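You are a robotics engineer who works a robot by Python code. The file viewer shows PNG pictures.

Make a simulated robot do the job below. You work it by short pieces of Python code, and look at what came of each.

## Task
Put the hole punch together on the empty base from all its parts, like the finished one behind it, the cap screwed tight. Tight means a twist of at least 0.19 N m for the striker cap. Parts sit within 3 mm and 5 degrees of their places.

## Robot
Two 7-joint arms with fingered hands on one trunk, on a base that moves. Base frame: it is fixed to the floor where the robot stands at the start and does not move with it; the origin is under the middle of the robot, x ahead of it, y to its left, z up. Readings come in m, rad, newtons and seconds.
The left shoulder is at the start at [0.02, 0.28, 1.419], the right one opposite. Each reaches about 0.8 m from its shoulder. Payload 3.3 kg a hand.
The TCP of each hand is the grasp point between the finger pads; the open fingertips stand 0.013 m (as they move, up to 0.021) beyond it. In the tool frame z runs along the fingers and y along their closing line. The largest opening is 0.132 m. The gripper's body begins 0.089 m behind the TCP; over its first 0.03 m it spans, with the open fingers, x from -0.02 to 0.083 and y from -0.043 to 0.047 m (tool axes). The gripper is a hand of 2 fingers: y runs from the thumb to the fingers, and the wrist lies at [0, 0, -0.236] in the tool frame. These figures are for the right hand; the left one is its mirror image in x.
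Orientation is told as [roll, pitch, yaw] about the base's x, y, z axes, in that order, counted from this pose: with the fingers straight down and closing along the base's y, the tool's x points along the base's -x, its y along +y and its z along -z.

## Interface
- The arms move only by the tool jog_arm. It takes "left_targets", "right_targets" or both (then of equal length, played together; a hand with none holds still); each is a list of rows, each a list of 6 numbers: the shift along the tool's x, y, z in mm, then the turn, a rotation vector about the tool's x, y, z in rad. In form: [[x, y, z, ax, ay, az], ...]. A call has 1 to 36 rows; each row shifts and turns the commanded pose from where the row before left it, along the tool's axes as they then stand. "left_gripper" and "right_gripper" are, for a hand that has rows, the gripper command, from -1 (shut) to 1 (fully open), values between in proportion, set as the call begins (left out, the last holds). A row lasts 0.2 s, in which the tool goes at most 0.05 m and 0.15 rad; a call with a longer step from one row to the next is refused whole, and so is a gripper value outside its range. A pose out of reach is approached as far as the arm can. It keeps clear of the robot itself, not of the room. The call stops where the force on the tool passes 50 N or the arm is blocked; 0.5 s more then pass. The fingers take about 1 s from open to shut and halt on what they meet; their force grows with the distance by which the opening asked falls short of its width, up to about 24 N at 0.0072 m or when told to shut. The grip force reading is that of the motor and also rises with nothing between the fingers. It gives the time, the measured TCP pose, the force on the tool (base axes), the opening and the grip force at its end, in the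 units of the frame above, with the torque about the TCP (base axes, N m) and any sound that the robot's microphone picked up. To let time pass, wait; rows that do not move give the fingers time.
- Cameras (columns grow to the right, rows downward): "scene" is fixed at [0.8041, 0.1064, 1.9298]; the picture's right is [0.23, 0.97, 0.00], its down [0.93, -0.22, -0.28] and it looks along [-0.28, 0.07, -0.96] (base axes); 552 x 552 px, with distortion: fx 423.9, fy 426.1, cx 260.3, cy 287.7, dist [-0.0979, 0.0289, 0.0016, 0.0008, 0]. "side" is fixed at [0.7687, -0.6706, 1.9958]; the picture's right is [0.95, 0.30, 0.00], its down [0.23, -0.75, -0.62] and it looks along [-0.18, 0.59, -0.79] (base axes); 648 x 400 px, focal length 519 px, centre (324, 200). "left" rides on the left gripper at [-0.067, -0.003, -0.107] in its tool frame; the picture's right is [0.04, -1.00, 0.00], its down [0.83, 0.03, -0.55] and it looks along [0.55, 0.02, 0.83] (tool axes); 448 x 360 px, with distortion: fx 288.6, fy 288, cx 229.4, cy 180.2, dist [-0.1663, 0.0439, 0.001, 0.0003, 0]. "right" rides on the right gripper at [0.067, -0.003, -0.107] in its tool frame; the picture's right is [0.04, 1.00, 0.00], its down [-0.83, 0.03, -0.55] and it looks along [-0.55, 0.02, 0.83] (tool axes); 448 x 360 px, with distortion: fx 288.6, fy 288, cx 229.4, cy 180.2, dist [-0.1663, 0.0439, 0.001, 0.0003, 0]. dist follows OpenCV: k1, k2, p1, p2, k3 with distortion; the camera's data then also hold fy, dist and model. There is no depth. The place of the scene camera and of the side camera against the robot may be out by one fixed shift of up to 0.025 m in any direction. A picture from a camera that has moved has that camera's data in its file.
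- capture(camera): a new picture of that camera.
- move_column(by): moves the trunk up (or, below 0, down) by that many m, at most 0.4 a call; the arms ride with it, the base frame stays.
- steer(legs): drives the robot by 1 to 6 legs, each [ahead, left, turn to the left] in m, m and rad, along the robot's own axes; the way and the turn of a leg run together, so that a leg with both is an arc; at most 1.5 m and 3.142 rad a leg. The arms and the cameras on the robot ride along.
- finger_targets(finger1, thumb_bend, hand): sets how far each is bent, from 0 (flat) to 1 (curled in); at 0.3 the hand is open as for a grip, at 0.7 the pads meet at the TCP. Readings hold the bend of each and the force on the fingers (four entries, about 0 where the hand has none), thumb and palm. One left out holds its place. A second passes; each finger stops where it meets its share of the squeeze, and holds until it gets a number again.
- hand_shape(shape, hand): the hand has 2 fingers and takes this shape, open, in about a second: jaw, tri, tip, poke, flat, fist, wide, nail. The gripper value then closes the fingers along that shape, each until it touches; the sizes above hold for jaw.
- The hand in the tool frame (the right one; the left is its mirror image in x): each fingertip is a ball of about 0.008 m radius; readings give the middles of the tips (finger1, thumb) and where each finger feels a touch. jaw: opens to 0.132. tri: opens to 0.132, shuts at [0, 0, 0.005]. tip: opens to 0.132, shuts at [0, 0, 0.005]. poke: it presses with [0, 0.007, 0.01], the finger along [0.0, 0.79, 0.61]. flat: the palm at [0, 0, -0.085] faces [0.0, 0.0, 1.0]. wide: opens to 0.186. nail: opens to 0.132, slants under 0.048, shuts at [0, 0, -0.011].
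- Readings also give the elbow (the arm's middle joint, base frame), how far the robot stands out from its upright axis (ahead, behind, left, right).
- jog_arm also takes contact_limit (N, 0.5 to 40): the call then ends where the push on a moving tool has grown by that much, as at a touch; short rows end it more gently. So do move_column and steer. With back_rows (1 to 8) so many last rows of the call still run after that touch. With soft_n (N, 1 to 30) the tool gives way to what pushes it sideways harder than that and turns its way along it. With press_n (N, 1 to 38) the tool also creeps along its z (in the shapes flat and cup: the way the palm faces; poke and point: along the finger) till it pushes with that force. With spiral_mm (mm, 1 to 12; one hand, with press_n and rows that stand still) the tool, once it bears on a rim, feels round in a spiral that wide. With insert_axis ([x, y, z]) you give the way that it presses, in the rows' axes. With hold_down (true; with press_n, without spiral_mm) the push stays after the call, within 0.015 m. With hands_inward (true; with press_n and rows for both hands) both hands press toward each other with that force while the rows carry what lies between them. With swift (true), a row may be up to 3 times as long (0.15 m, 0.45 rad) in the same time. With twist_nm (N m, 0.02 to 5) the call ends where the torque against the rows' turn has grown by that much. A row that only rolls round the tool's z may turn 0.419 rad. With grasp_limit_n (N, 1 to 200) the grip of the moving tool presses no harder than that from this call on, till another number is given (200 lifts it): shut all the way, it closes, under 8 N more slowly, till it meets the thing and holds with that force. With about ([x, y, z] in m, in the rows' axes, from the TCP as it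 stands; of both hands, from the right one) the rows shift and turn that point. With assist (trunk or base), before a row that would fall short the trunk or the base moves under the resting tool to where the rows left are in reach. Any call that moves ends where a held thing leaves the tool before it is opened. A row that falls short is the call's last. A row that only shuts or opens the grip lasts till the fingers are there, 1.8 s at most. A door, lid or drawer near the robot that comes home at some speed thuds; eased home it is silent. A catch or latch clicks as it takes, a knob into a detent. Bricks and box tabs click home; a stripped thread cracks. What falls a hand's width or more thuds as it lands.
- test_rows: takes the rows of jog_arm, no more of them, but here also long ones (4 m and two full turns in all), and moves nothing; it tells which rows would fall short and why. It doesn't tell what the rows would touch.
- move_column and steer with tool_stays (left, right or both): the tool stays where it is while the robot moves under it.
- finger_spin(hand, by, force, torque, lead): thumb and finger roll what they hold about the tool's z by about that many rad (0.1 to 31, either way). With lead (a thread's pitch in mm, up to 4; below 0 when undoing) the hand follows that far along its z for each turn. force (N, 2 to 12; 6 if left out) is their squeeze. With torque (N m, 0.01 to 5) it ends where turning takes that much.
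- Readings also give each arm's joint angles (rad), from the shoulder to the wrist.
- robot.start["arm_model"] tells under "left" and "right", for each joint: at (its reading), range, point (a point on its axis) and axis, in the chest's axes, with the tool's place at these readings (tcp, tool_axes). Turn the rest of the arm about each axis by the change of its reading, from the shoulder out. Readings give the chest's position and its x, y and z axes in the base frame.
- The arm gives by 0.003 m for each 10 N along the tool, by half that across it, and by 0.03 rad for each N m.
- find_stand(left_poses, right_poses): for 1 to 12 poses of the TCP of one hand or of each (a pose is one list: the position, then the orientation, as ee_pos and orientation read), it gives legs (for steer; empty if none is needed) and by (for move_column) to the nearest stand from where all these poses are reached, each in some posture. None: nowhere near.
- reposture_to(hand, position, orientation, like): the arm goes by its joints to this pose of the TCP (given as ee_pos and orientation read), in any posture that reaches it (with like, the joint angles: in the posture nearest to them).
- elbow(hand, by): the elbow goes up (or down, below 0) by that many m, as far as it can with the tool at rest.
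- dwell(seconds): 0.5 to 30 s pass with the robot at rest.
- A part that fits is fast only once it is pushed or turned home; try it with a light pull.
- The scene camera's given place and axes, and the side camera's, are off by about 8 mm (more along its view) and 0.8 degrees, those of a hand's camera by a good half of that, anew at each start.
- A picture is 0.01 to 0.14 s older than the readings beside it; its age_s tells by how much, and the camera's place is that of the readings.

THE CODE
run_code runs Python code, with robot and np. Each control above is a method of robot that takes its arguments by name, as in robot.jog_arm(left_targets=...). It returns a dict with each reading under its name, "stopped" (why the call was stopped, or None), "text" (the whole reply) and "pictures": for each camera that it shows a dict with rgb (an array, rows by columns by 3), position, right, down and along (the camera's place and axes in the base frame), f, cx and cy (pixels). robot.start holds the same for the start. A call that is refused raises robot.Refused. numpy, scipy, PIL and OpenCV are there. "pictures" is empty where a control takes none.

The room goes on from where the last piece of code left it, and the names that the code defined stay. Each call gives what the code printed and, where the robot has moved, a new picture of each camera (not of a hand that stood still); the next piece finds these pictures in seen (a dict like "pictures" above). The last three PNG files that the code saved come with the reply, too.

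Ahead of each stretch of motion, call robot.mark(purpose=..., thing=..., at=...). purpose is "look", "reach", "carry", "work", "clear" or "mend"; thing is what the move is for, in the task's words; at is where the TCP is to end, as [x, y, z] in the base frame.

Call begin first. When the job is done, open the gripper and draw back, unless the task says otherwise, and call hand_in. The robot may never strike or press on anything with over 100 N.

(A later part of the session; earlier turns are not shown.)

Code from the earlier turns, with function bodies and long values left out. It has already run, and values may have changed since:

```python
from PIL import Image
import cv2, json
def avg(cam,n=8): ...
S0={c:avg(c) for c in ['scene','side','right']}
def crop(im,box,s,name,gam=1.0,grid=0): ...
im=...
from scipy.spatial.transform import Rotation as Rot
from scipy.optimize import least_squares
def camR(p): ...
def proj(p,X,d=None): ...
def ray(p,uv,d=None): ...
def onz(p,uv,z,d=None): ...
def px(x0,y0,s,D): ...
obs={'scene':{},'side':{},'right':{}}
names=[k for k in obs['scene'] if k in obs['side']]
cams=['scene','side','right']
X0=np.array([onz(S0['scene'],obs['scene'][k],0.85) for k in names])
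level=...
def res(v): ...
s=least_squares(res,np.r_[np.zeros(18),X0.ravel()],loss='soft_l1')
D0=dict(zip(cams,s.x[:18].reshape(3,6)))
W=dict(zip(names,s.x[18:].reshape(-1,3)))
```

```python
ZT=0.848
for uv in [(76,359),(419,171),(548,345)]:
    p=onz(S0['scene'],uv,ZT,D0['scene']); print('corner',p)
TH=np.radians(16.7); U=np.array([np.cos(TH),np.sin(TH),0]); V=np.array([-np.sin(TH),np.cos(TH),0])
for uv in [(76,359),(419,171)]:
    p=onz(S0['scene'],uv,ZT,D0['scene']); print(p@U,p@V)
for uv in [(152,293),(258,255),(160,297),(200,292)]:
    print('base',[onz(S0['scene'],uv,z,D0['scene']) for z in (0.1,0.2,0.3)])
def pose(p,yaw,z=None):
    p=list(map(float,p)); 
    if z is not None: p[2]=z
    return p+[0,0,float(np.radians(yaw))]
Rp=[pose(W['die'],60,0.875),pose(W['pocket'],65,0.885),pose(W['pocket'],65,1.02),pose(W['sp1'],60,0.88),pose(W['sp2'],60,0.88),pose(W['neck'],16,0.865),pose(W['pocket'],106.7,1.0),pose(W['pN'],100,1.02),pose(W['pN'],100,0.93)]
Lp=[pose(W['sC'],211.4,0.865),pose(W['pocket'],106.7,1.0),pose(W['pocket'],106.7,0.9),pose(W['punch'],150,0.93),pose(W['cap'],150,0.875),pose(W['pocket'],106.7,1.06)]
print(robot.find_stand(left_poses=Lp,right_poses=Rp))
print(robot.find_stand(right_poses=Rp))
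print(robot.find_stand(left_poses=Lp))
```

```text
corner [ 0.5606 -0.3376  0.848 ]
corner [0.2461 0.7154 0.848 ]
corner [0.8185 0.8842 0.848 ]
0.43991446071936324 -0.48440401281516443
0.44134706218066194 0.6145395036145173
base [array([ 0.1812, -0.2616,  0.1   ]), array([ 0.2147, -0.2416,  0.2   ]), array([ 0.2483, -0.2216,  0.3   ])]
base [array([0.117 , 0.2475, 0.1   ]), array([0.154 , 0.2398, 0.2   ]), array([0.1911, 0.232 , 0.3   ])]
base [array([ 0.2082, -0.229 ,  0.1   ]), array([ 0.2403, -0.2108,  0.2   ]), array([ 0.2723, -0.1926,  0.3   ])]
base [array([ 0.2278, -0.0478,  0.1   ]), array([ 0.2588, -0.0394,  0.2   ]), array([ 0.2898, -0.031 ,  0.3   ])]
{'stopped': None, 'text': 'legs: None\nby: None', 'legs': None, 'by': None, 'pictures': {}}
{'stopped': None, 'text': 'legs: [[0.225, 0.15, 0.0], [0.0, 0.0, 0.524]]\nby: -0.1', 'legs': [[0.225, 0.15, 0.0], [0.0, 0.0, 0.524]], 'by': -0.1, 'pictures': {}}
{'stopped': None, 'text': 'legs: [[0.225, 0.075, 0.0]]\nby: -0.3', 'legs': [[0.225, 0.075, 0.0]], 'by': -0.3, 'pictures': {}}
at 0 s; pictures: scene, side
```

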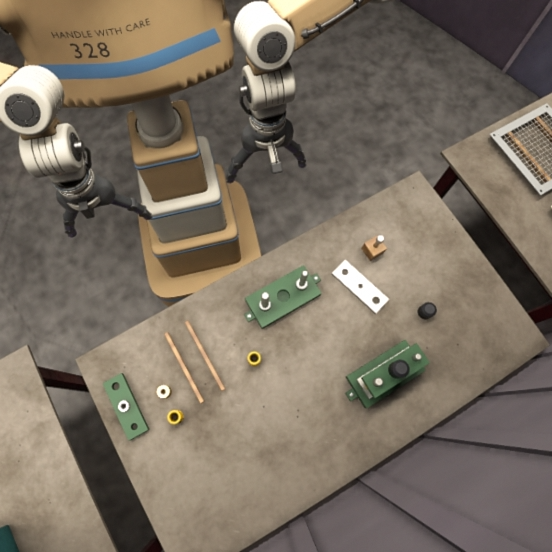

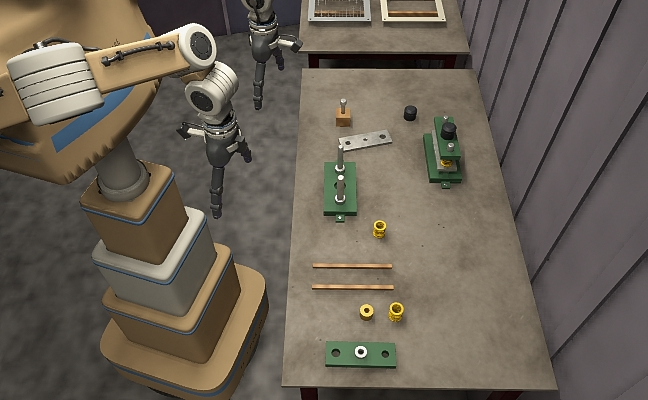

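```python
AM=robot.start['arm_model']
R0=np.diag([-1.,1,-1])
def Rof(o): return Rot.from_euler('xyz',o).as_matrix()@R0
def oof(R): return Rot.from_matrix(R@R0).as_euler('xyz')
def Ryaw(y): return Rof([0,0,np.radians(y)])
def _rod(a,t):
    K=np.array([[0,-a[2],a[1]],[a[2],0,-a[0]],[-a[1],a[0],0]]); return np.eye(3)+np.sin(t)*K+(1-np.cos(t))*K@K
def fk(h,q):
    m=AM[h]; R=np.eye(3); t=np.zeros(3); pts=[]; axs=[]
    for i in range(7):
        a=np.array(m['axis'][i]); a=a/np.linalg.norm(a); p=np.array(m['point'][i])
        pts.append(R@p+t); axs.append(R@a)
        Ri=_rod(a,q[i]-m['at'][i]); t=R@(p-Ri@p)+t; R=R@Ri
    return R@np.array(m['tcp'])+t, R@np.array(m['tool_axes']).T, np.array(pts), np.array(axs)
def ik(h,p,R,q0,chest,it=80):
    cp,cR=chest; p=cR.T@(p-cp); R=cR.T@R
    rg=np.array(AM[h]['range']); q=np.array(q0,float); mid=rg.mean(1); half=(rg[:,1]-rg[:,0])/2
    for k in range(it):
        x,Rx,pts,axs=fk(h,q)
        e=np.r_[p-x,0.3*Rot.from_matrix(R@Rx.T).as_rotvec()]
        J=np.vstack([np.cross(axs,x-pts).T,0.3*axs.T])
        Ji=J.T@np.linalg.inv(J@J.T+1e-4*np.eye(6))
        g=-0.1*((q-mid)/half)**5*(k<it-15)
        dq=Ji@e+(np.eye(7)-Ji@J)@g
        dq*=min(1,0.3/max(1e-9,abs(dq).max()))
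        q=np.clip(q+dq,rg[:,0]+.03,rg[:,1]-.03)
    return q,np.linalg.norm(e)
def chest_at(u,v,hd,dz):
    p=U*u+V*v; p=p+np.array([0.005*np.cos(np.radians(hd)),0.005*np.sin(np.radians(hd)),1.4185+dz]); return p,Rot.from_euler('z',hd,degrees=True).as_matrix()
def chk(ch,verbose=True):
    out=[]
    for h,PP in (('right',Rp),('left',Lp)):
        for P_ in PP:
            q,e=ik(h,np.array(P_[:3]),Rof(P_[3:]),AM[h]['at'],ch,50)
            if e>0.002:
                q0=np.array(AM[h]['at']); q0[6]=-q0[6]; q2,e2=ik(h,np.array(P_[:3]),Rof(P_[3:]),q0,ch,50)
                if e2<e:q,e=q2,e2
            out.append(e)
            if verbose: print(h,np.round(P_,2),np.round(q,2),round(e,4))
    return np.array(out)
for u,v,dz in [(0.2,0,-0.15),(0.25,0,-0.15),(0.25,0.0,-0.25),(0.28,0.0,-0.15),(0.28,0.04,-0.2)]:
    print(u,v,dz,np.round(chk(chest_at(u,v,16.7,dz),False)*1000))
chk(chest_at(0.26,0.02,16.7,-0.18))
```

```text
0.2 0 -0.15 [  0. 107.  71.   0.   0.   0.  73. 163. 191.   0.   0.   0.   0. 245.   0.]
0.25 0 -0.15 [  0.  58.  35.   0.   0.   0.  37. 135. 158.   0.   0.   0.   0. 133.   0.]
0.25 0.0 -0.25 [  0.  39.  32.   0.   0.   0.  31. 120. 133.   0.   0.   0.   0.  95.   0.]
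0.28 0.0 -0.15 [  0.  46.  25.   0.   0.   0.  29. 122. 143.   0.   0.   0.   0.   0.   0.]
0.28 0.04 -0.2 [ 0.  0.  0.  0.  0.  0.  0. 44. 57.  0.  0.  0.  0.  0.  0.]
right [ 0.69 -0.12  0.88  0.    0.    1.05] [ 1.69  0.8  -2.02  1.79 -1.2   0.01  0.21] 0.0
right [0.52 0.23 0.88 0.   0.   1.13] [ 1.64 -0.37 -1.91  1.28 -1.24  0.17  0.84] 0.0093
right [0.52 0.23 1.02 0.   0.   1.13] [ 2.14 -0.36 -1.9   1.44 -1.09  0.6   1.01] 0.0
right [0.67 0.11 0.88 0.   0.   1.05] [ 1.68  0.03 -2.03  1.34 -1.15  0.21  0.58] 0.0
right [ 0.76 -0.1   0.88  0.    0.    1.05] [ 1.68  0.62 -2.05  1.39 -1.18  0.16  0.02] 0.0
right [ 0.71 -0.23  0.86  0.    0.    0.28] [ 1.63  1.07 -1.97  1.69 -1.23 -0.01  0.62] 0.0
right [0.52 0.23 1.   0.   0.   1.86] [ 2.09 -0.36 -1.92  1.44 -1.08  0.55  0.28] 0.0
right [0.51 0.28 1.02 0.   0.   1.75] [ 2.16 -0.37 -1.96  1.18 -1.07  0.73  0.36] 0.0904
right [0.51 0.28 0.93 0.   0.   1.75] [ 1.76 -0.37 -1.89  1.05 -1.28  0.35  0.2 ] 0.1055
left [0.54 0.43 0.86 0.   0.   3.69] [ 1.63  0.5  -1.99  1.69 -1.18  0.02  1.43] 0.0
left [0.52 0.23 1.   0.   0.   1.86] [ 2.06 -0.03 -1.88  1.83 -1.12  0.4   0.31] 0.0
left [0.52 0.23 0.9  0.   0.   1.86] [ 1.75 -0.07 -1.95  1.75 -1.15  0.12  0.23] 0.0
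left [0.45 0.5  0.93 0.   0.   2.62] [ 1.89  0.9  -2.04  2.13 -1.29  0.06  0.38] 0.0
left [0.65 0.59 0.88 0.   0.   2.62] [ 1.55  0.15 -2.54  0.43 -0.96  0.86 -0.24] 0.019
left [0.52 0.23 1.06 0.   0.   1.86] [ 2.23 -0.01 -1.85  1.81 -1.12  0.58  0.29] 0.0
at 0 s; pictures: none, as the robot has not moved
```

```python
def tri(rays):
    A=np.zeros((3,3));b=np.zeros(3)
    for o,v in rays:
        M=np.eye(3)-np.outer(v,v);A+=M;b+=M@o
    X=np.linalg.solve(A,b); return X,[round(float(np.linalg.norm(np.cross(X-o,v))),4) for o,v in rays]
for a,b in [((203,250),(1040,335)),((297,232),(1090,265)),((222,326),(1090,430)),((330,303),(1137,330)),((230,385),(1110,500)),((355,357),(1175,380)),((235,443),(1150,585))]:
    print(tri([ray(S0['scene'],(a[0]/1.5,a[1]/1.5),D0['scene']),ray(S0['side'],((b[0]-828)/1.5,b[1]/1.5),D0['side'])]))
import time,itertools
t=time.time()
for u,v,hd,dz in [(0.28,0.08,16.7,-0.18),(0.28,0.10,16.7,-0.18),(0.28,0.06,25,-0.18),(0.28,0.03,30,-0.18),(0.30,0.08,20,-0.18),(0.30,0.05,25,-0.18),(0.30,0.1,16.7,-0.18),(0.27,0.12,16.7,-0.2)]:
    print(u,v,hd,dz,np.round(chk(chest_at(u,v,hd,dz),False)*1000))
print(time.time()-t)
```

```text
(array([ 0.0899, -0.0868,  0.9225]), [0.0022, 0.0022])
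(array([0.0871, 0.0895, 0.9079]), [0.0034, 0.0034])
(array([ 0.1295, -0.1188,  0.6777]), [0.0109, 0.0109])
(array([0.1188, 0.1235, 0.6702]), [0.0024, 0.0024])
(array([ 0.1562, -0.1638,  0.4521]), [0.0042, 0.0042])
(array([0.1555, 0.1581, 0.4363]), [0.0003, 0.0003])
(array([ 0.2206, -0.2295,  0.1688]), [0.0011, 0.0011])
0.28 0.08 16.7 -0.18 [0. 0. 0. 0. 0. 0. 0. 0. 0. 0. 0. 0. 0. 0. 0.]
0.28 0.1 16.7 -0.18 [0. 0. 0. 0. 0. 0. 0. 0. 0. 0. 0. 0. 0. 0. 0.]
0.28 0.06 25 -0.18 [  0.   0.   0.   0.   0.   0.   0.   0.   0.   0.   0.   0.   0. 127.   0.]
0.28 0.03 30 -0.18 [  0.   0.   0.   0.   0.   0.   0.   0.   0.   0.   0.   0.   0. 248.   0.]
0.3 0.08 20 -0.18 [0. 0. 0. 0. 0. 0. 0. 0. 0. 0. 0. 0. 0. 0. 0.]
0.3 0.05 25 -0.18 [0. 0. 0. 0. 0. 0. 0. 0. 0. 0. 0. 0. 0. 0. 0.]
0.3 0.1 16.7 -0.18 [0. 0. 0. 0. 0. 0. 0. 0. 0. 0. 0. 0. 0. 0. 0.]
0.27 0.12 16.7 -0.2 [ 0.  0.  0.  0.  0.  0.  0.  0.  0.  0.  0. 14.  0.  0.  0.]
2.4808907508850098
at 0 s; pictures: none, as the robot has not moved
```

```python
LOG=[]   # pictures with hand cameras for calibration
def keep(tag,cams_,n=4):
    out={}
    for c in cams_:
        q=avg(c,n); q['tag']=tag; q['cam']=c; out[c]=q; LOG.append(q)
    return out
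tgt=U*0.285+V*0.10-np.array([-0.0012,0.0003,0]); th=TH-0.001
Vm=np.array([[np.sin(th),-(1-np.cos(th))],[1-np.cos(th),np.sin(th)]])/th
al=np.linalg.solve(Vm,tgt[:2]); print(al)
robot.mark(purpose='reach',thing='die',at=[0.693,-0.123,0.88])
r=robot.steer(legs=[[float(al[0]),float(al[1]),float(th)]])
print(r['text'])
S1=keep('s1',['right','left','scene','side'])
```

```text
[0.2695 0.1405]
t: 3.4
left_ee_pos: [0.5138, 0.4884, 1.1897]
left_orientation: [-0.002, 0.002, 0.293]
left_contact_force: [0.7, -0.3, -0.6]
left_moment: [-0.03, 0.01, 0.0]
left_opening: 0.1321
left_finger_force: 0.1
left_shape: jaw
left_bend: [0.3, 0.3]
left_finger forces: [0.0, 0.1, 0.0, 0.0, 0.0, 0.0]
left_fingertips: [[-0.0005, 0.0736, 0.0051], [0.0005, -0.0746, 0.0061]]
left_joint angles: [2.08, 0.518, -1.943, 2.042, -1.274, 0.34, -1.648]
left_elbow: [0.3724, 0.6374, 1.5389]
right_ee_pos: [0.6547, 0.1943, 1.2037]
right_orientation: [-0.001, 0.0, 0.293]
right_contact_force: [-0.1, 0.2, -0.4]
right_moment: [0.01, -0.04, 0.0]
right_opening: 0.1321
right_finger_force: 0.1
right_shape: jaw
right_bend: [0.3, 0.3]
right_finger forces: [0.0, 0.0, 0.0, 0.0, 0.0, 0.0]
right_fingertips: [[0.0001, 0.0747, 0.004], [0.0001, -0.0743, 0.0047]]
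right_joint angles: [2.112, 0.073, -2.021, 1.581, -1.161, 0.532, 1.496]
right_elbow: [0.5914, -0.0083, 1.5585]
trunk travel left (down, up): [-0.7, 0.061]
robot x, y, heading: [0.2467, 0.1773, 0.294]
stands out: [0.438, 0.301, 0.469, 0.344]
chest position: [0.2493, 0.1802, 1.4168]
chest axes: [[0.9574, 0.2888, -0.0046], [-0.2888, 0.9574, -0.0008], [0.0041, 0.0021, 1.0]]
at 3 s; pictures: scene, right, left, side
```

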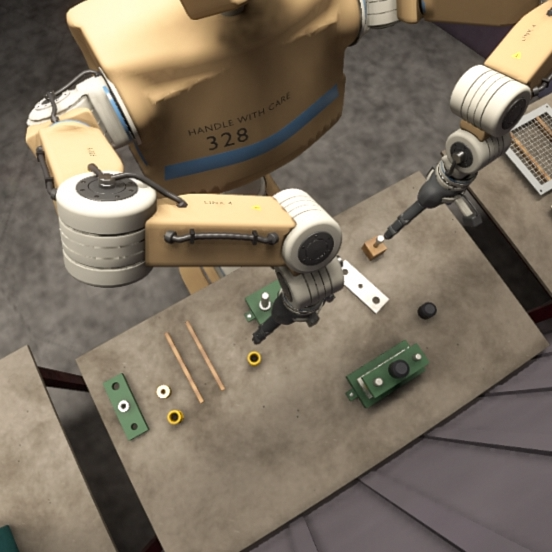

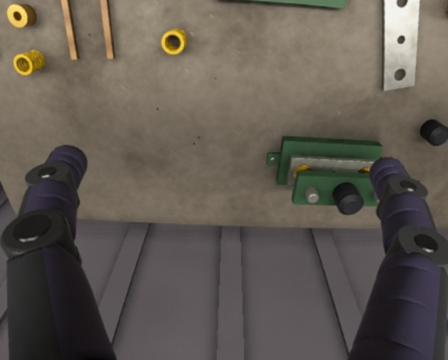

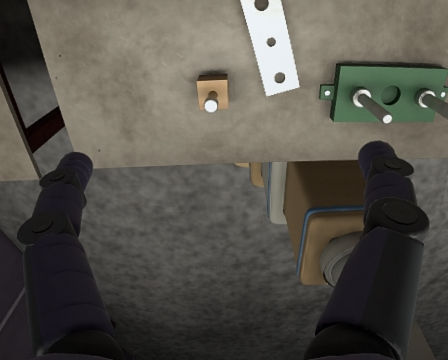

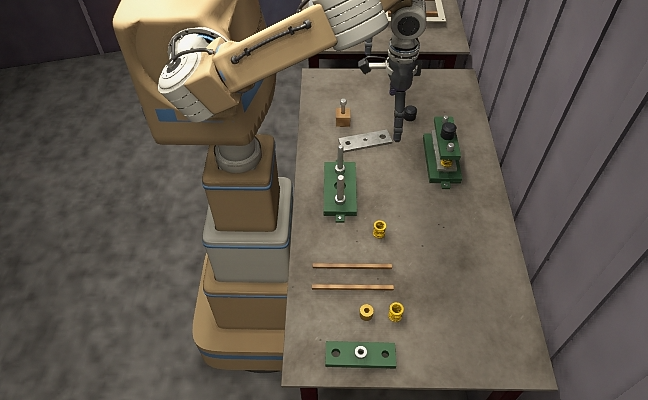

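```python
r=robot.move_column(by=-0.18)
print(r['text'])
S2=keep('s2',['right','left'])
crop(S2['right']['rgb'],(280,110,448,290),6,'a.png',0.7,20)
crop(S2['left']['rgb'],(0,0,448,200),3,'b.png',1,20)
crop(S1['right']['rgb'],(255,120,400,225),8,'c.png',0.8,20)
```

```text
t: 6.1
left_ee_pos: [0.5143, 0.4865, 1.0105]
left_orientation: [-0.002, 0.002, 0.293]
left_contact_force: [1.2, 0.8, -0.1]
left_moment: [0.04, 0.03, -0.05]
left_opening: 0.1321
left_finger_force: 0.2
left_shape: jaw
left_bend: [0.3, 0.3]
left_finger forces: [0.0, 0.1, 0.0, 0.0, 0.0, 0.1]
left_fingertips: [[-0.0005, 0.0736, 0.0051], [0.0005, -0.0746, 0.0061]]
left_joint angles: [1.957, 0.552, -1.731, 2.037, -1.459, 0.293, -1.663]
left_elbow: [0.3877, 0.6466, 1.328]
right_ee_pos: [0.6552, 0.1944, 1.0273]
right_orientation: [-0.001, 0.0, 0.293]
right_contact_force: [-0.2, -0.2, 0.8]
right_moment: [0.0, 0.0, -0.01]
right_opening: 0.1321
right_finger_force: 0.0
right_shape: jaw
right_bend: [0.3, 0.3]
right_finger forces: [0.1, 0.0, 0.1, 0.0, 0.0, 0.1]
right_fingertips: [[0.0001, 0.0747, 0.004], [0.0001, -0.0743, 0.0047]]
right_joint angles: [1.962, 0.115, -1.747, 1.518, -1.461, 0.375, 1.391]
right_elbow: [0.6108, -0.0092, 1.3425]
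trunk travel left (down, up): [-0.52, 0.241]
robot x, y, heading: [0.2467, 0.1772, 0.294]
stands out: [0.438, 0.301, 0.471, 0.345]
chest position: [0.2522, 0.1798, 1.2371]
chest axes: [[0.9572, 0.2887, -0.0196], [-0.2888, 0.9574, -0.0007], [0.0186, 0.0063, 0.9998]]
at 6 s; pictures: scene, right, left, side, a.png, b.png, c.png
```

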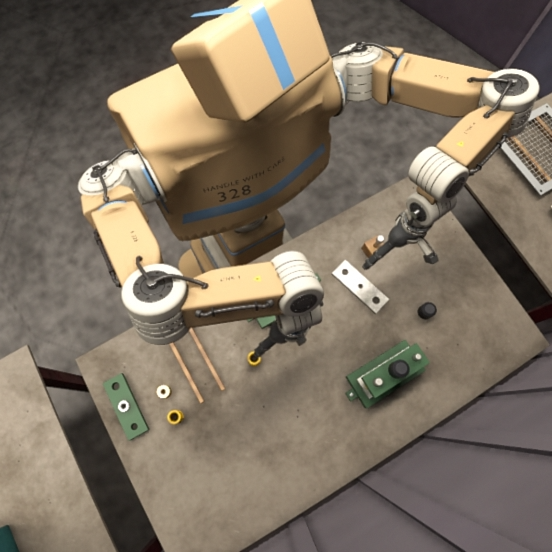

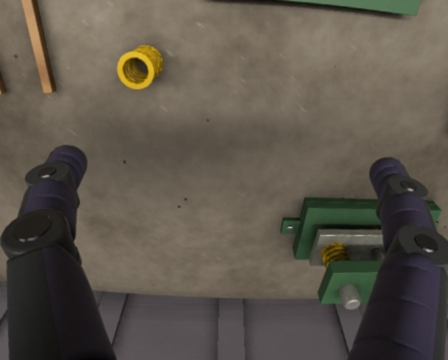

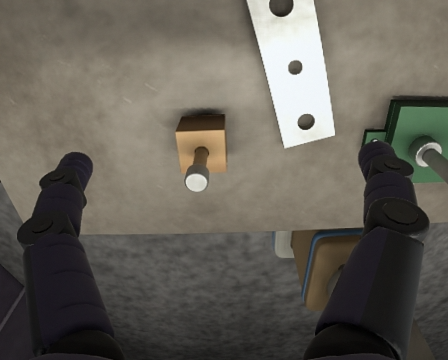

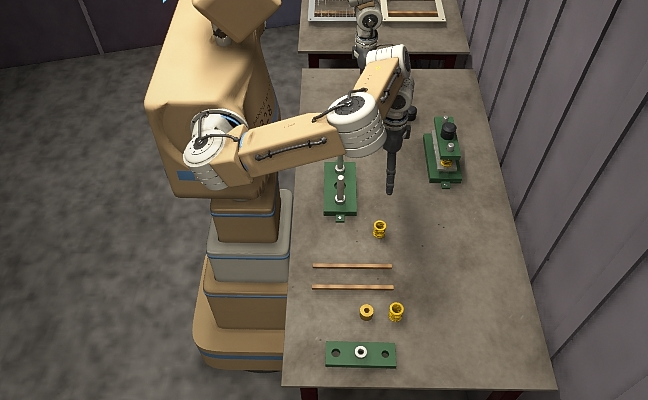

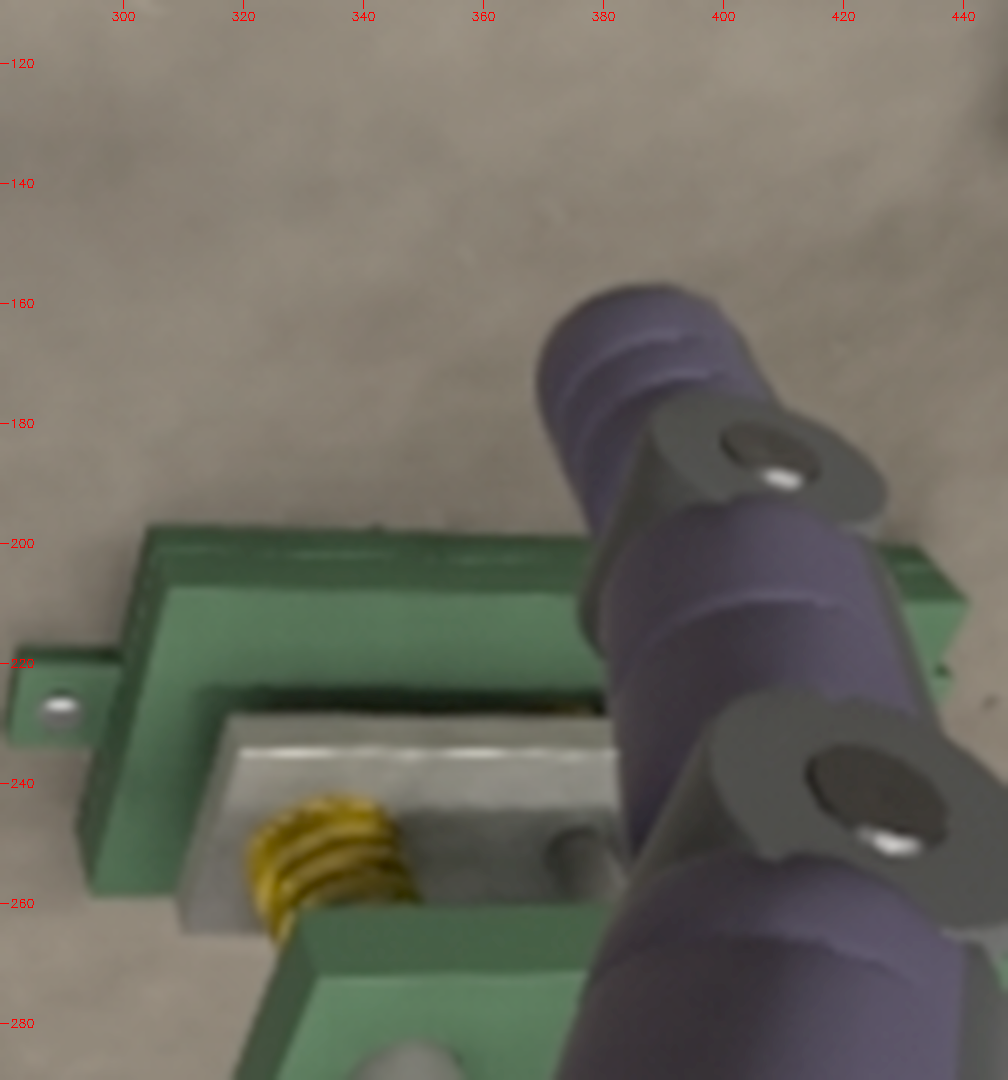

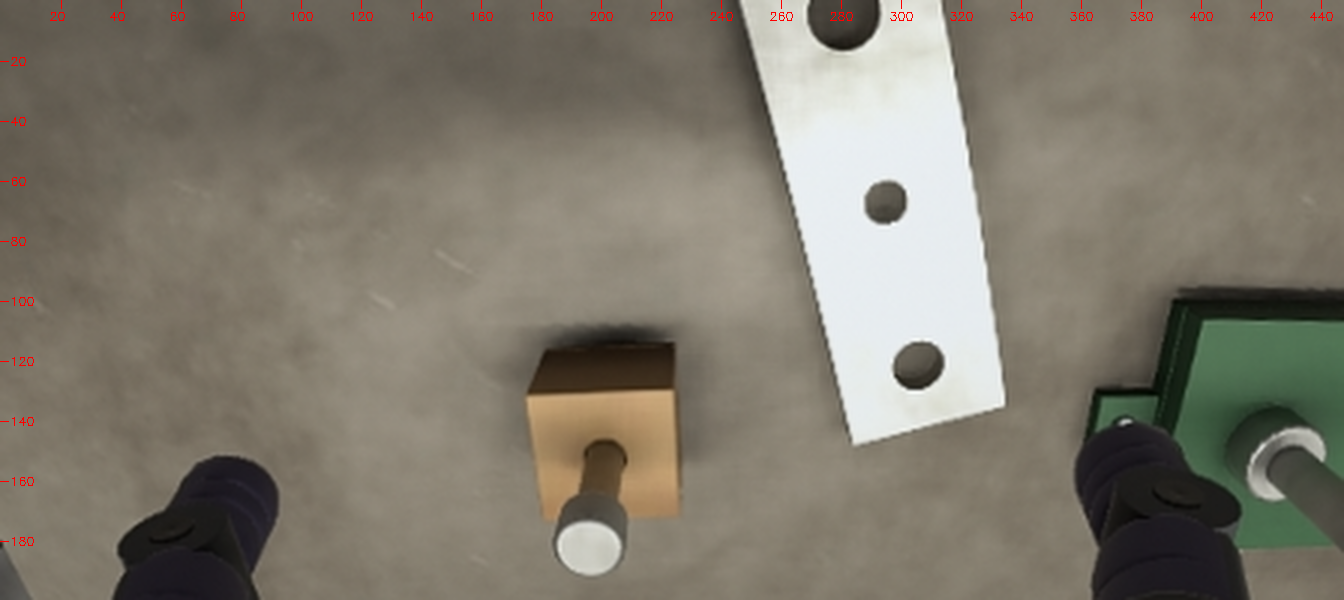

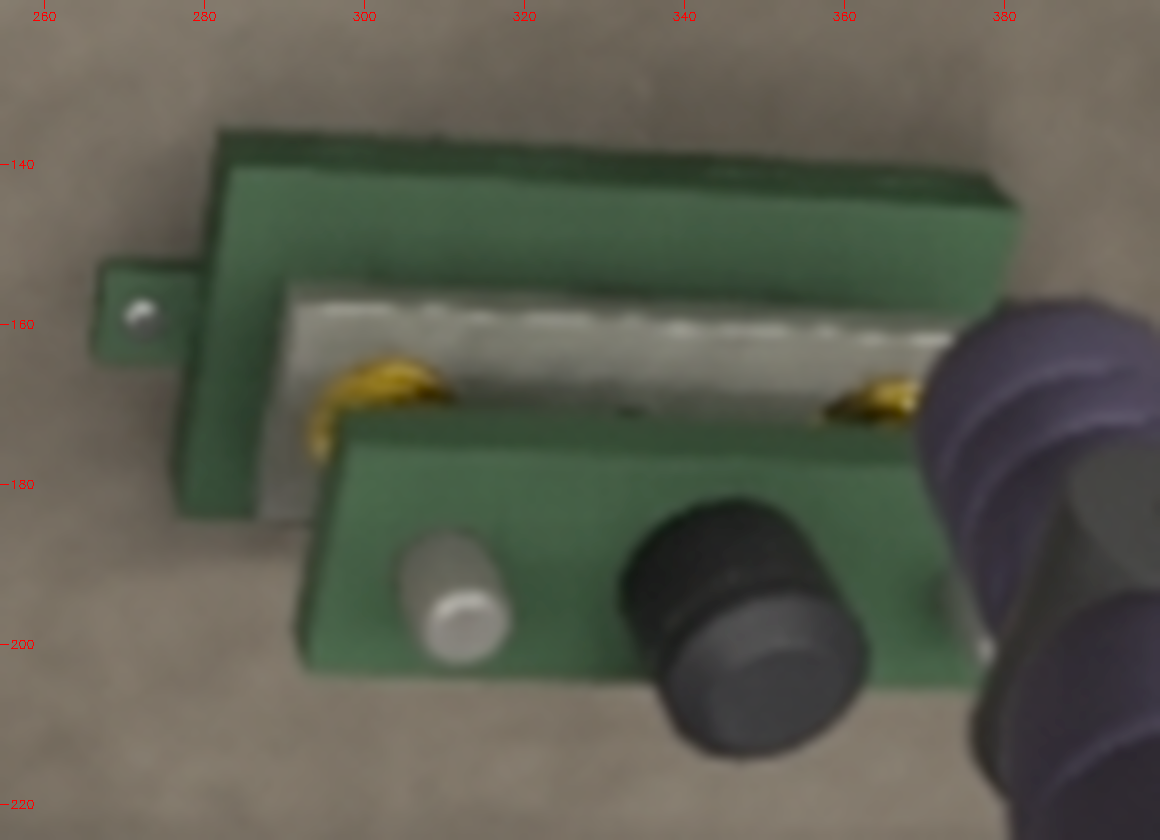

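```python
crop(S1['left']['rgb'],(185,0,448,135),5,'a.png',0.8,20)
crop(S1['right']['rgb'],(0,0,448,170),3,'b.png',0.8,20)
crop(S2['right']['rgb'],(0,0,448,230),3,'c.png',0.8,20)
```

```text
at 6 s; pictures: a.png, b.png, c.png
```

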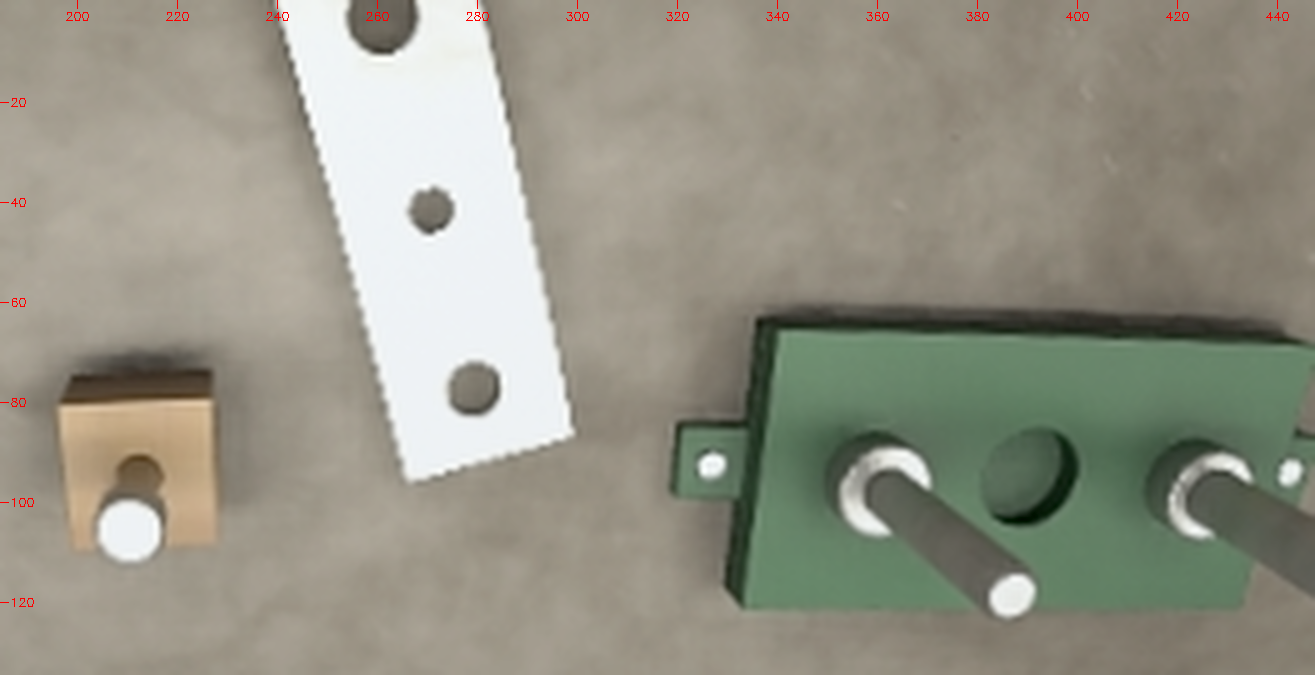

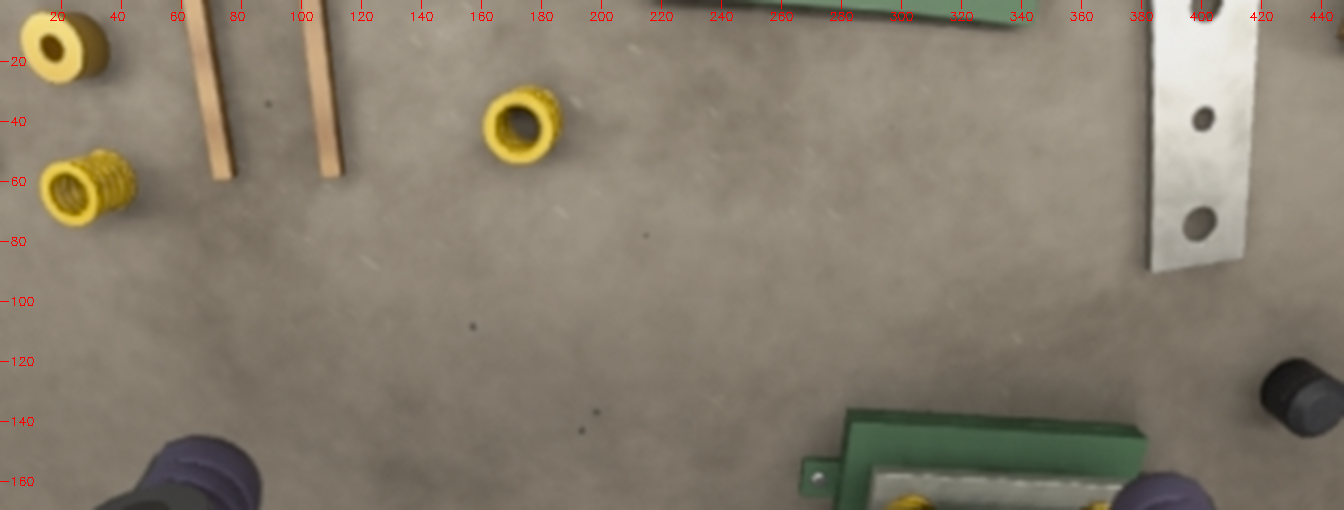

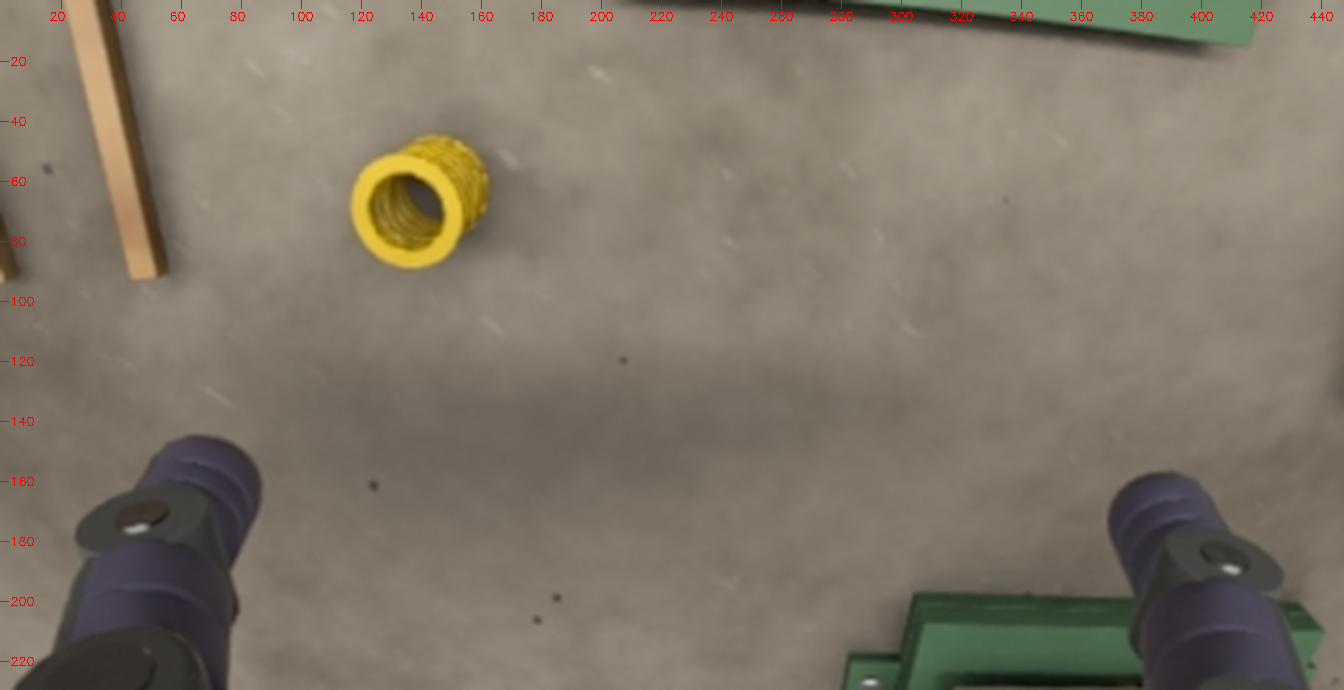

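```python
for c in ('scene','side'): obs[c].pop('d5',None)
VIEWS=[('scene',S0['scene'],obs['scene']),('side',S0['side'],obs['side']),('right',S0['right'],obs['right'])]
o=px(185,0,5,dict(punch=(129,530),sC=(431,210),sS=(474,388),s1=(406,483),s2=(576,434),k2=(214,399),bFL=(778,330),bNL=(744,608),bNR=(1241,609),pN=(1012,596),cN=(884,491),cK=(1210,495),pocket=(1029,476),scL=(711,465),scR=(1289,472),k3=(60,403),k1=(216,544)))
VIEWS.append(('left',S1['left'],o))
o=px(0,0,3,dict(punch=(589,547),sC=(885,202),sS=(918,365),s1=(852,445),s2=(1006,405),k2=(675,388),k3=(527,394),k1=(680,516),bFL=(1203,319),cN=(1286,461)))
VIEWS.append(('left',S2['left'],o))
o=px(0,0,3,dict(die=(52,48),sp2=(69,191),sp1=(519,127),d2=(268,104),d3=(473,326),d6=(646,235),d7=(596,412),d8=(582,430),sC=(1203,118),sB=(1199,223),s3=(1152,272),s4=(1245,257),cap=(1317,410),bFL=(1020,26)))
o.update(px(255,120,8,dict(msc=(143,318),mb1=(231,165),mb2=(1021,207),mK=(466,630),mcap=(764,693),mt1=(347,443),mt2=(306,671),ms1=(296,306))))
VIEWS.append(('right',S1['right'],o))
o=px(0,0,3,dict(sp1=(407,210),d2=(47,169),d3=(374,485),d6=(623,360),d7=(557,597),d8=(537,620),bFL=(1249,46)))
o.update(px(280,110,6,dict(msc=(60,711),mb1=(168,586),mb2=(968,600),mt1=(318,976),ms1=(238,752))))
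VIEWS.append(('right',S2['right'],o))
obs['scene'].update(px(235,225,8,dict(s2=(773,383),k3=(1216,190))))
level=[['d1','d2','d3','d4','d6','d7','d8'],['bNR','bNL','bFL','bFR','pocket','mb1','mb2'],['pK','pN','mK','mN'],['sS','sC','sB','s1','s2','s3','s4'],['tB','tS','t1','t2','t3','t4'],['sp1','sp2'],['cK','cN'],['scR','scL','msc'],['k1','k2','k3'],['mt1','mt2','mt3'],['ms1','ms2']]
CAMS=['scene','side','right','left']
from scipy.sparse import lil_matrix
def BA(show=True):
    global W,DC,DV
    cnt={}
    for c,p,o in VIEWS:
        for k in o: cnt[k]=cnt.get(k,0)+1
    lv={k for L in level for k in L}
    names=[k for k in cnt if cnt[k]>=2 or k in lv]
    X0=[]
    for k in names:
        if k in W: X0.append(W[k])
        else:
            rs=[ray(p,o[k]) for c,p,o in VIEWS if k in o]
            X0.append(tri(rs)[0] if len(rs)>1 else rs[0][0]+rs[0][1]*(0.85-rs[0][0][2])/rs[0][1][2])
    nv=len(VIEWS); idx={k:i for i,k in enumerate(names)}
    pre=[([idx[k] for k in o if k in idx],np.array([o[k] for k in o if k in idx])) for c,p,o in VIEWS]
    def res(v):
        D=v[:24].reshape(4,6); E=v[24:24+6*nv].reshape(nv,6); X=v[24+6*nv:].reshape(-1,3); r=[]
        for (c,p,o),e,(ii,uv) in zip(VIEWS,E,pre):
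            r.append(((proj(p,X[ii],D[CAMS.index(c)]+e)-uv)/0.35).ravel())
            r.append(e[:3]/0.0004); r.append(e[3:]/0.0012)
        for c,d in zip(CAMS,D):
            f=c in('scene','side'); r.append(d[:3]/(0.012 if f else 0.003)); r.append(d[3:]/(0.009 if f else 0.006))
        for L in level:
            ii=[idx[k] for k in L if k in idx]
            if len(ii)>1: z=X[ii,2]; r.append((z-z.mean())/0.0002)
        r+= [np.atleast_1d(f(X,idx,D)) for f in EXTRA]
        return np.concatenate(r)
    s=least_squares(res,np.r_[np.zeros(24+6*nv),np.ravel(X0)],loss='soft_l1',f_scale=2,x_scale=0.001,max_nfev=30)
    DC=dict(zip(CAMS,s.x[:24].reshape(4,6))); DV=s.x[24:24+6*nv].reshape(nv,6)
    W=dict(W); W.update(zip(names,s.x[24+6*nv:].reshape(-1,3)))
    C=np.linalg.pinv(s.jac.T@s.jac); sd=np.sqrt(np.diag(C))
    print('cost',round(s.cost,1))
    for i,c in enumerate(CAMS): print(c,DC[c]*1000,'sd',np.round(sd[6*i:6*i+6]*1000,1))
    print('view dev',np.round(DV[2:]*1000,1).tolist())
    for k in names:
        e=[np.linalg.norm(proj(p,W[k],DC[c]+dv)[0]-o[k]).round(1) for (c,p,o),dv in zip(VIEWS,DV) if k in o]
        if show is True or (show and k in show) or max(e)>1.2: print(k,W[k],np.round(sd[24+6*nv+3*idx[k]:][:3]*1000,1),[float(x) for x in e])
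EXTRA=[]
BA()
```

```text
cost 76.4
scene [-2.8163 -8.7894  3.0595 -1.5902 -3.367  -1.0585] sd [4.2 4.2 3.2 3.6 3.5 2.7]
side [-1.2126  3.8987  8.4362  0.4023 -6.1148 -2.8203] sd [4.5 4.5 4.3 3.  2.8 2.8]
right [ 2.6552 -2.4369  3.7891 -3.3553 -0.2178 -0.8586] sd [2.3 2.4 2.7 2.2 2.2 2.5]
left [ 1.6204  4.4063 -3.5815  4.6    -3.2789 -2.8176] sd [2.2 2.6 2.5 3.6 3.1 2.8]
view dev [[0.1, 0.2, -0.1, -0.4, 0.9, 0.2], [-0.0, -0.3, -0.1, 1.0, -0.1, -0.6], [0.0, 0.3, 0.0, -0.8, -0.0, 0.5], [-0.3, 0.2, -0.2, -0.5, -1.4, -0.0], [0.2, -0.5, 0.4, 0.7, 0.3, -0.2]]
pK [0.5391 0.1736 0.97  ] [2.5 2.3 2.8] [0.0, 0.0]
pN [0.507  0.2789 0.97  ] [2.3 2.1 2.8] [0.2, 0.2, 0.2]
scR [0.5524 0.1285 0.8581] [2.5 2.3 2.9] [0.0, 0.3, 0.3, 0.3]
scL [0.4937 0.3236 0.8581] [2.4 2.2 2.9] [0.1, 0.0]
bNR [0.5068 0.1274 0.8697] [2.4 2.3 2.8] [0.6, 0.2, 0.2, 0.4]
bNL [0.455  0.2985 0.8697] [2.3 2.1 2.8] [0.2, 0.3, 0.2]
bFL [0.5403 0.3247 0.8697] [2.3 2.1 2.8] [0.4, 0.6, 0.2, 0.2, 4.0, 0.4]
bFR [0.5923 0.1535 0.8697] [2.5 2.4 2.8] [0.1, 0.1]
pocket [0.5236 0.2265 0.8697] [2.4 2.2 2.8] [0.1, 0.3, 0.2, 0.0]
cK [0.5391 0.1732 0.8842] [2.4 2.3 2.8] [0.1, 0.2, 0.1]
cN [0.5075 0.2785 0.8842] [2.3 2.2 2.8] [0.2, 0.1, 0.5, 0.4]
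sS [0.4955 0.4041 0.8578] [2.3 2.1 2.9] [0.2, 0.2, 0.2, 0.0]
sC [0.542  0.4331 0.8579] [2.3 2.1 2.9] [0.1, 0.6, 0.2, 0.1, 0.2]
sB [0.5886 0.4622 0.8578] [2.4 2.2 2.9] [0.1, 0.2, 0.1]
s1 [0.4618 0.4151 0.8578] [2.3 2.1 2.9] [0.4, 0.4, 0.1, 0.1]
s3 [0.6224 0.4519 0.8578] [2.4 2.3 2.9] [0.4, 0.3, 0.3]
s4 [0.5935 0.4983 0.8578] [2.4 2.3 2.9] [0.4, 0.1, 0.2]
punch [0.452  0.4968 0.9371] [2.3 2.1 3. ] [0.2, 0.1, 0.1, 0.1]
k1 [0.4372 0.4696 0.8874] [2.3 2.1 3. ] [0.4, 0.3, 0.3, 0.1]
k2 [0.4795 0.4815 0.8874] [2.3 2.1 3. ] [0.1, 0.4, 0.4, 0.1]
sp1 [0.6639 0.1163 0.8857] [2.6 2.4 2.9] [0.2, 0.4, 0.6, 0.3, 0.1]
sp2 [ 0.7572 -0.1012  0.8858] [2.9 2.7 2.9] [0.3, 0.3, 0.3, 0.5]
die [ 0.6922 -0.1195  0.8718] [2.9 2.7 2.9] [0.1, 0.1, 0.1, 0.2]
neck [ 0.7049 -0.2209  0.873 ] [3.  2.8 3.1] [0.1, 0.1, 0.1]
tB [ 0.6519 -0.2363  0.863 ] [3.  2.8 3. ] [0.1, 0.2, 0.3]
tS [ 0.7581 -0.2056  0.863 ] [3.1 2.9 3. ] [0.3, 0.2, 0.5]
t1 [ 0.6228 -0.2161  0.8629] [3.  2.8 3. ] [0.4, 0.3, 0.5]
t2 [ 0.6371 -0.2675  0.8629] [3.  2.9 3. ] [0.3, 0.3, 0.3]
t3 [ 0.7875 -0.2238  0.8629] [3.2 2.9 3. ] [0.1, 0.1, 0.2]
t4 [ 0.7722 -0.1736  0.8629] [3.1 2.8 3. ] [0.3, 0.3, 0.2]
d1 [0.6152 0.075  0.8484] [2.6 2.4 2.9] [0.1, 0.1, 0.2]
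d2 [ 0.6956 -0.017   0.8484] [2.8 2.6 2.9] [0.1, 0.3, 0.1, 0.1, 0.1]
d3 [0.7819 0.1128 0.8484] [2.7 2.5 2.9] [0.0, 0.0, 0.3, 0.1, 0.0]
d4 [ 0.6077 -0.2115  0.8484] [2.9 2.7 2.9] [0.3, 0.2, 0.2]
cap [0.6485 0.583  0.8818] [2.5 2.9 3.6] [0.7, 0.3, 0.5]
mcap [0.7758 0.427  0.9877] [2.6 2.5 3. ] [0.5, 0.3, 0.5]
mK [0.7914 0.3757 0.97  ] [2.6 2.4 2.8] [0.5, 0.0, 0.3]
mN [0.7593 0.4801 0.97  ] [2.6 2.5 2.8] [0.1, 0.1]
msc [0.8044 0.3301 0.8582] [2.7 2.5 2.9] [0.1, 0.5, 0.2, 0.2]
mt1 [0.773  0.3464 0.9493] [2.6 2.4 2.8] [0.6, 0.5, 0.3, 0.1]
mt2 [0.8241 0.3624 0.9493] [2.6 2.5 2.8] [0.3, 0.3, 0.2]
mt3 [0.7276 0.4938 0.9493] [2.5 2.5 2.8] [0.2, 0.2]
mb1 [0.7588 0.329  0.8697] [2.6 2.4 2.8] [0.2, 0.5, 0.1, 0.1]
mb2 [0.7064 0.4999 0.8697] [2.5 2.4 2.8] [0.2, 0.2, 0.2, 0.1]
ms1 [0.7725 0.3452 0.8972] [2.6 2.4 2.9] [0.2, 0.4, 0.2, 0.2]
ms2 [0.8243 0.3619 0.8972] [2.7 2.6 2.9] [0.0, 0.0]
s2 [0.4903 0.369  0.8578] [2.3 2.1 2.9] [0.4, 0.4, 0.2]
k3 [0.4671 0.5235 0.8874] [2.3 2.1 3. ] [0.1, 0.1, 0.1]
d6 [0.703  0.1889 0.8484] [2.6 2.4 2.9] [0.1, 0.1]
d7 [0.8104 0.193  0.8484] [2.8 2.5 2.9] [0.2, 0.1]
d8 [0.8248 0.1881 0.8484] [2.8 2.5 2.9] [0.1, 0.1]
at 6 s; pictures: none, as the robot has not moved
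```

```python
def toolcam(h):
    p=S2[h]; Rt=Rof(r[h+'_orientation']); t=np.array(r[h+'_ee_pos'])
    q=dict(p); q['position']=Rt.T@(p['position']-t)
    for k in('right','down','along'): q[k]=Rt.T@p[k]
    return q
TC={h:toolcam(h) for h in('left','right')}
for h in TC: print({k:TC[h][k] for k in('position','right','down','along')})
def sph_outline(p,c,rad,d,n=60):
    o=ray(p,(200,200),d)[0]; v=c-o; L=np.linalg.norm(v); v=v/L
    a=np.cross(v,[0,0.3,1]); a/=np.linalg.norm(a); b=np.cross(v,a)
    t=np.linspace(0,2*np.pi,n); rr=rad*np.sqrt(1-(rad/L)**2)
    return proj(p,c-v*rad*rad/L+rr*(np.outer(np.cos(t),a)+np.outer(np.sin(t),b)),d)
def zoom(im,box,s,curves=(),gam=1.0):
    x0,y0,x1,y1=box
    c=cv2.resize(im[y0:y1,x0:x1],None,fx=s,fy=s,interpolation=cv2.INTER_CUBIC)
    c=np.clip(255*(np.clip(c,0,255)/255.)**gam,0,255).astype(np.uint8).copy()
    for cu in curves:
        col=(255,0,0)
        if isinstance(cu,tuple): cu,col=cu
        q=((np.array(cu)-[x0,y0]+.5)*s-.5)
        for a in q:
            if np.all(np.isfinite(a)) and abs(a).max()<5000: cv2.circle(c,(int(round(a[0])),int(round(a[1]))),1,col,-1)
    return c
rows=[]
for h in('right','left'):
    tips=np.array(r[h+'_fingertips']); cur=[]
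    for t_ in tips: cur+= [(sph_outline(TC[h],t_,0.008,DC[h]),(255,0,0)),(sph_outline(TC[h],t_,0.008,np.zeros(6)),(0,255,0))]
    im=S1[h]['rgb']
    rows.append(np.hstack([zoom(im,(30,130,110,200),8,cur,0.7),zoom(im,(345,130,425,200),8,cur,0.7)]))
Image.fromarray(np.vstack(rows)).save('a.png')
```

```text
{'position': array([-0.0677, -0.0022, -0.1062]), 'right': array([ 0.0414, -0.9991, -0.0001]), 'down': array([ 0.833 ,  0.0346, -0.5523]), 'along': array([0.5518, 0.0227, 0.8336])}
{'position': array([ 0.0677, -0.0026, -0.1069]), 'right': array([0.0407, 0.9991, 0.0027]), 'down': array([-0.8334,  0.0354, -0.5516]), 'along': array([-0.5513,  0.0201,  0.8341])}
at 6 s; pictures: a.png
```

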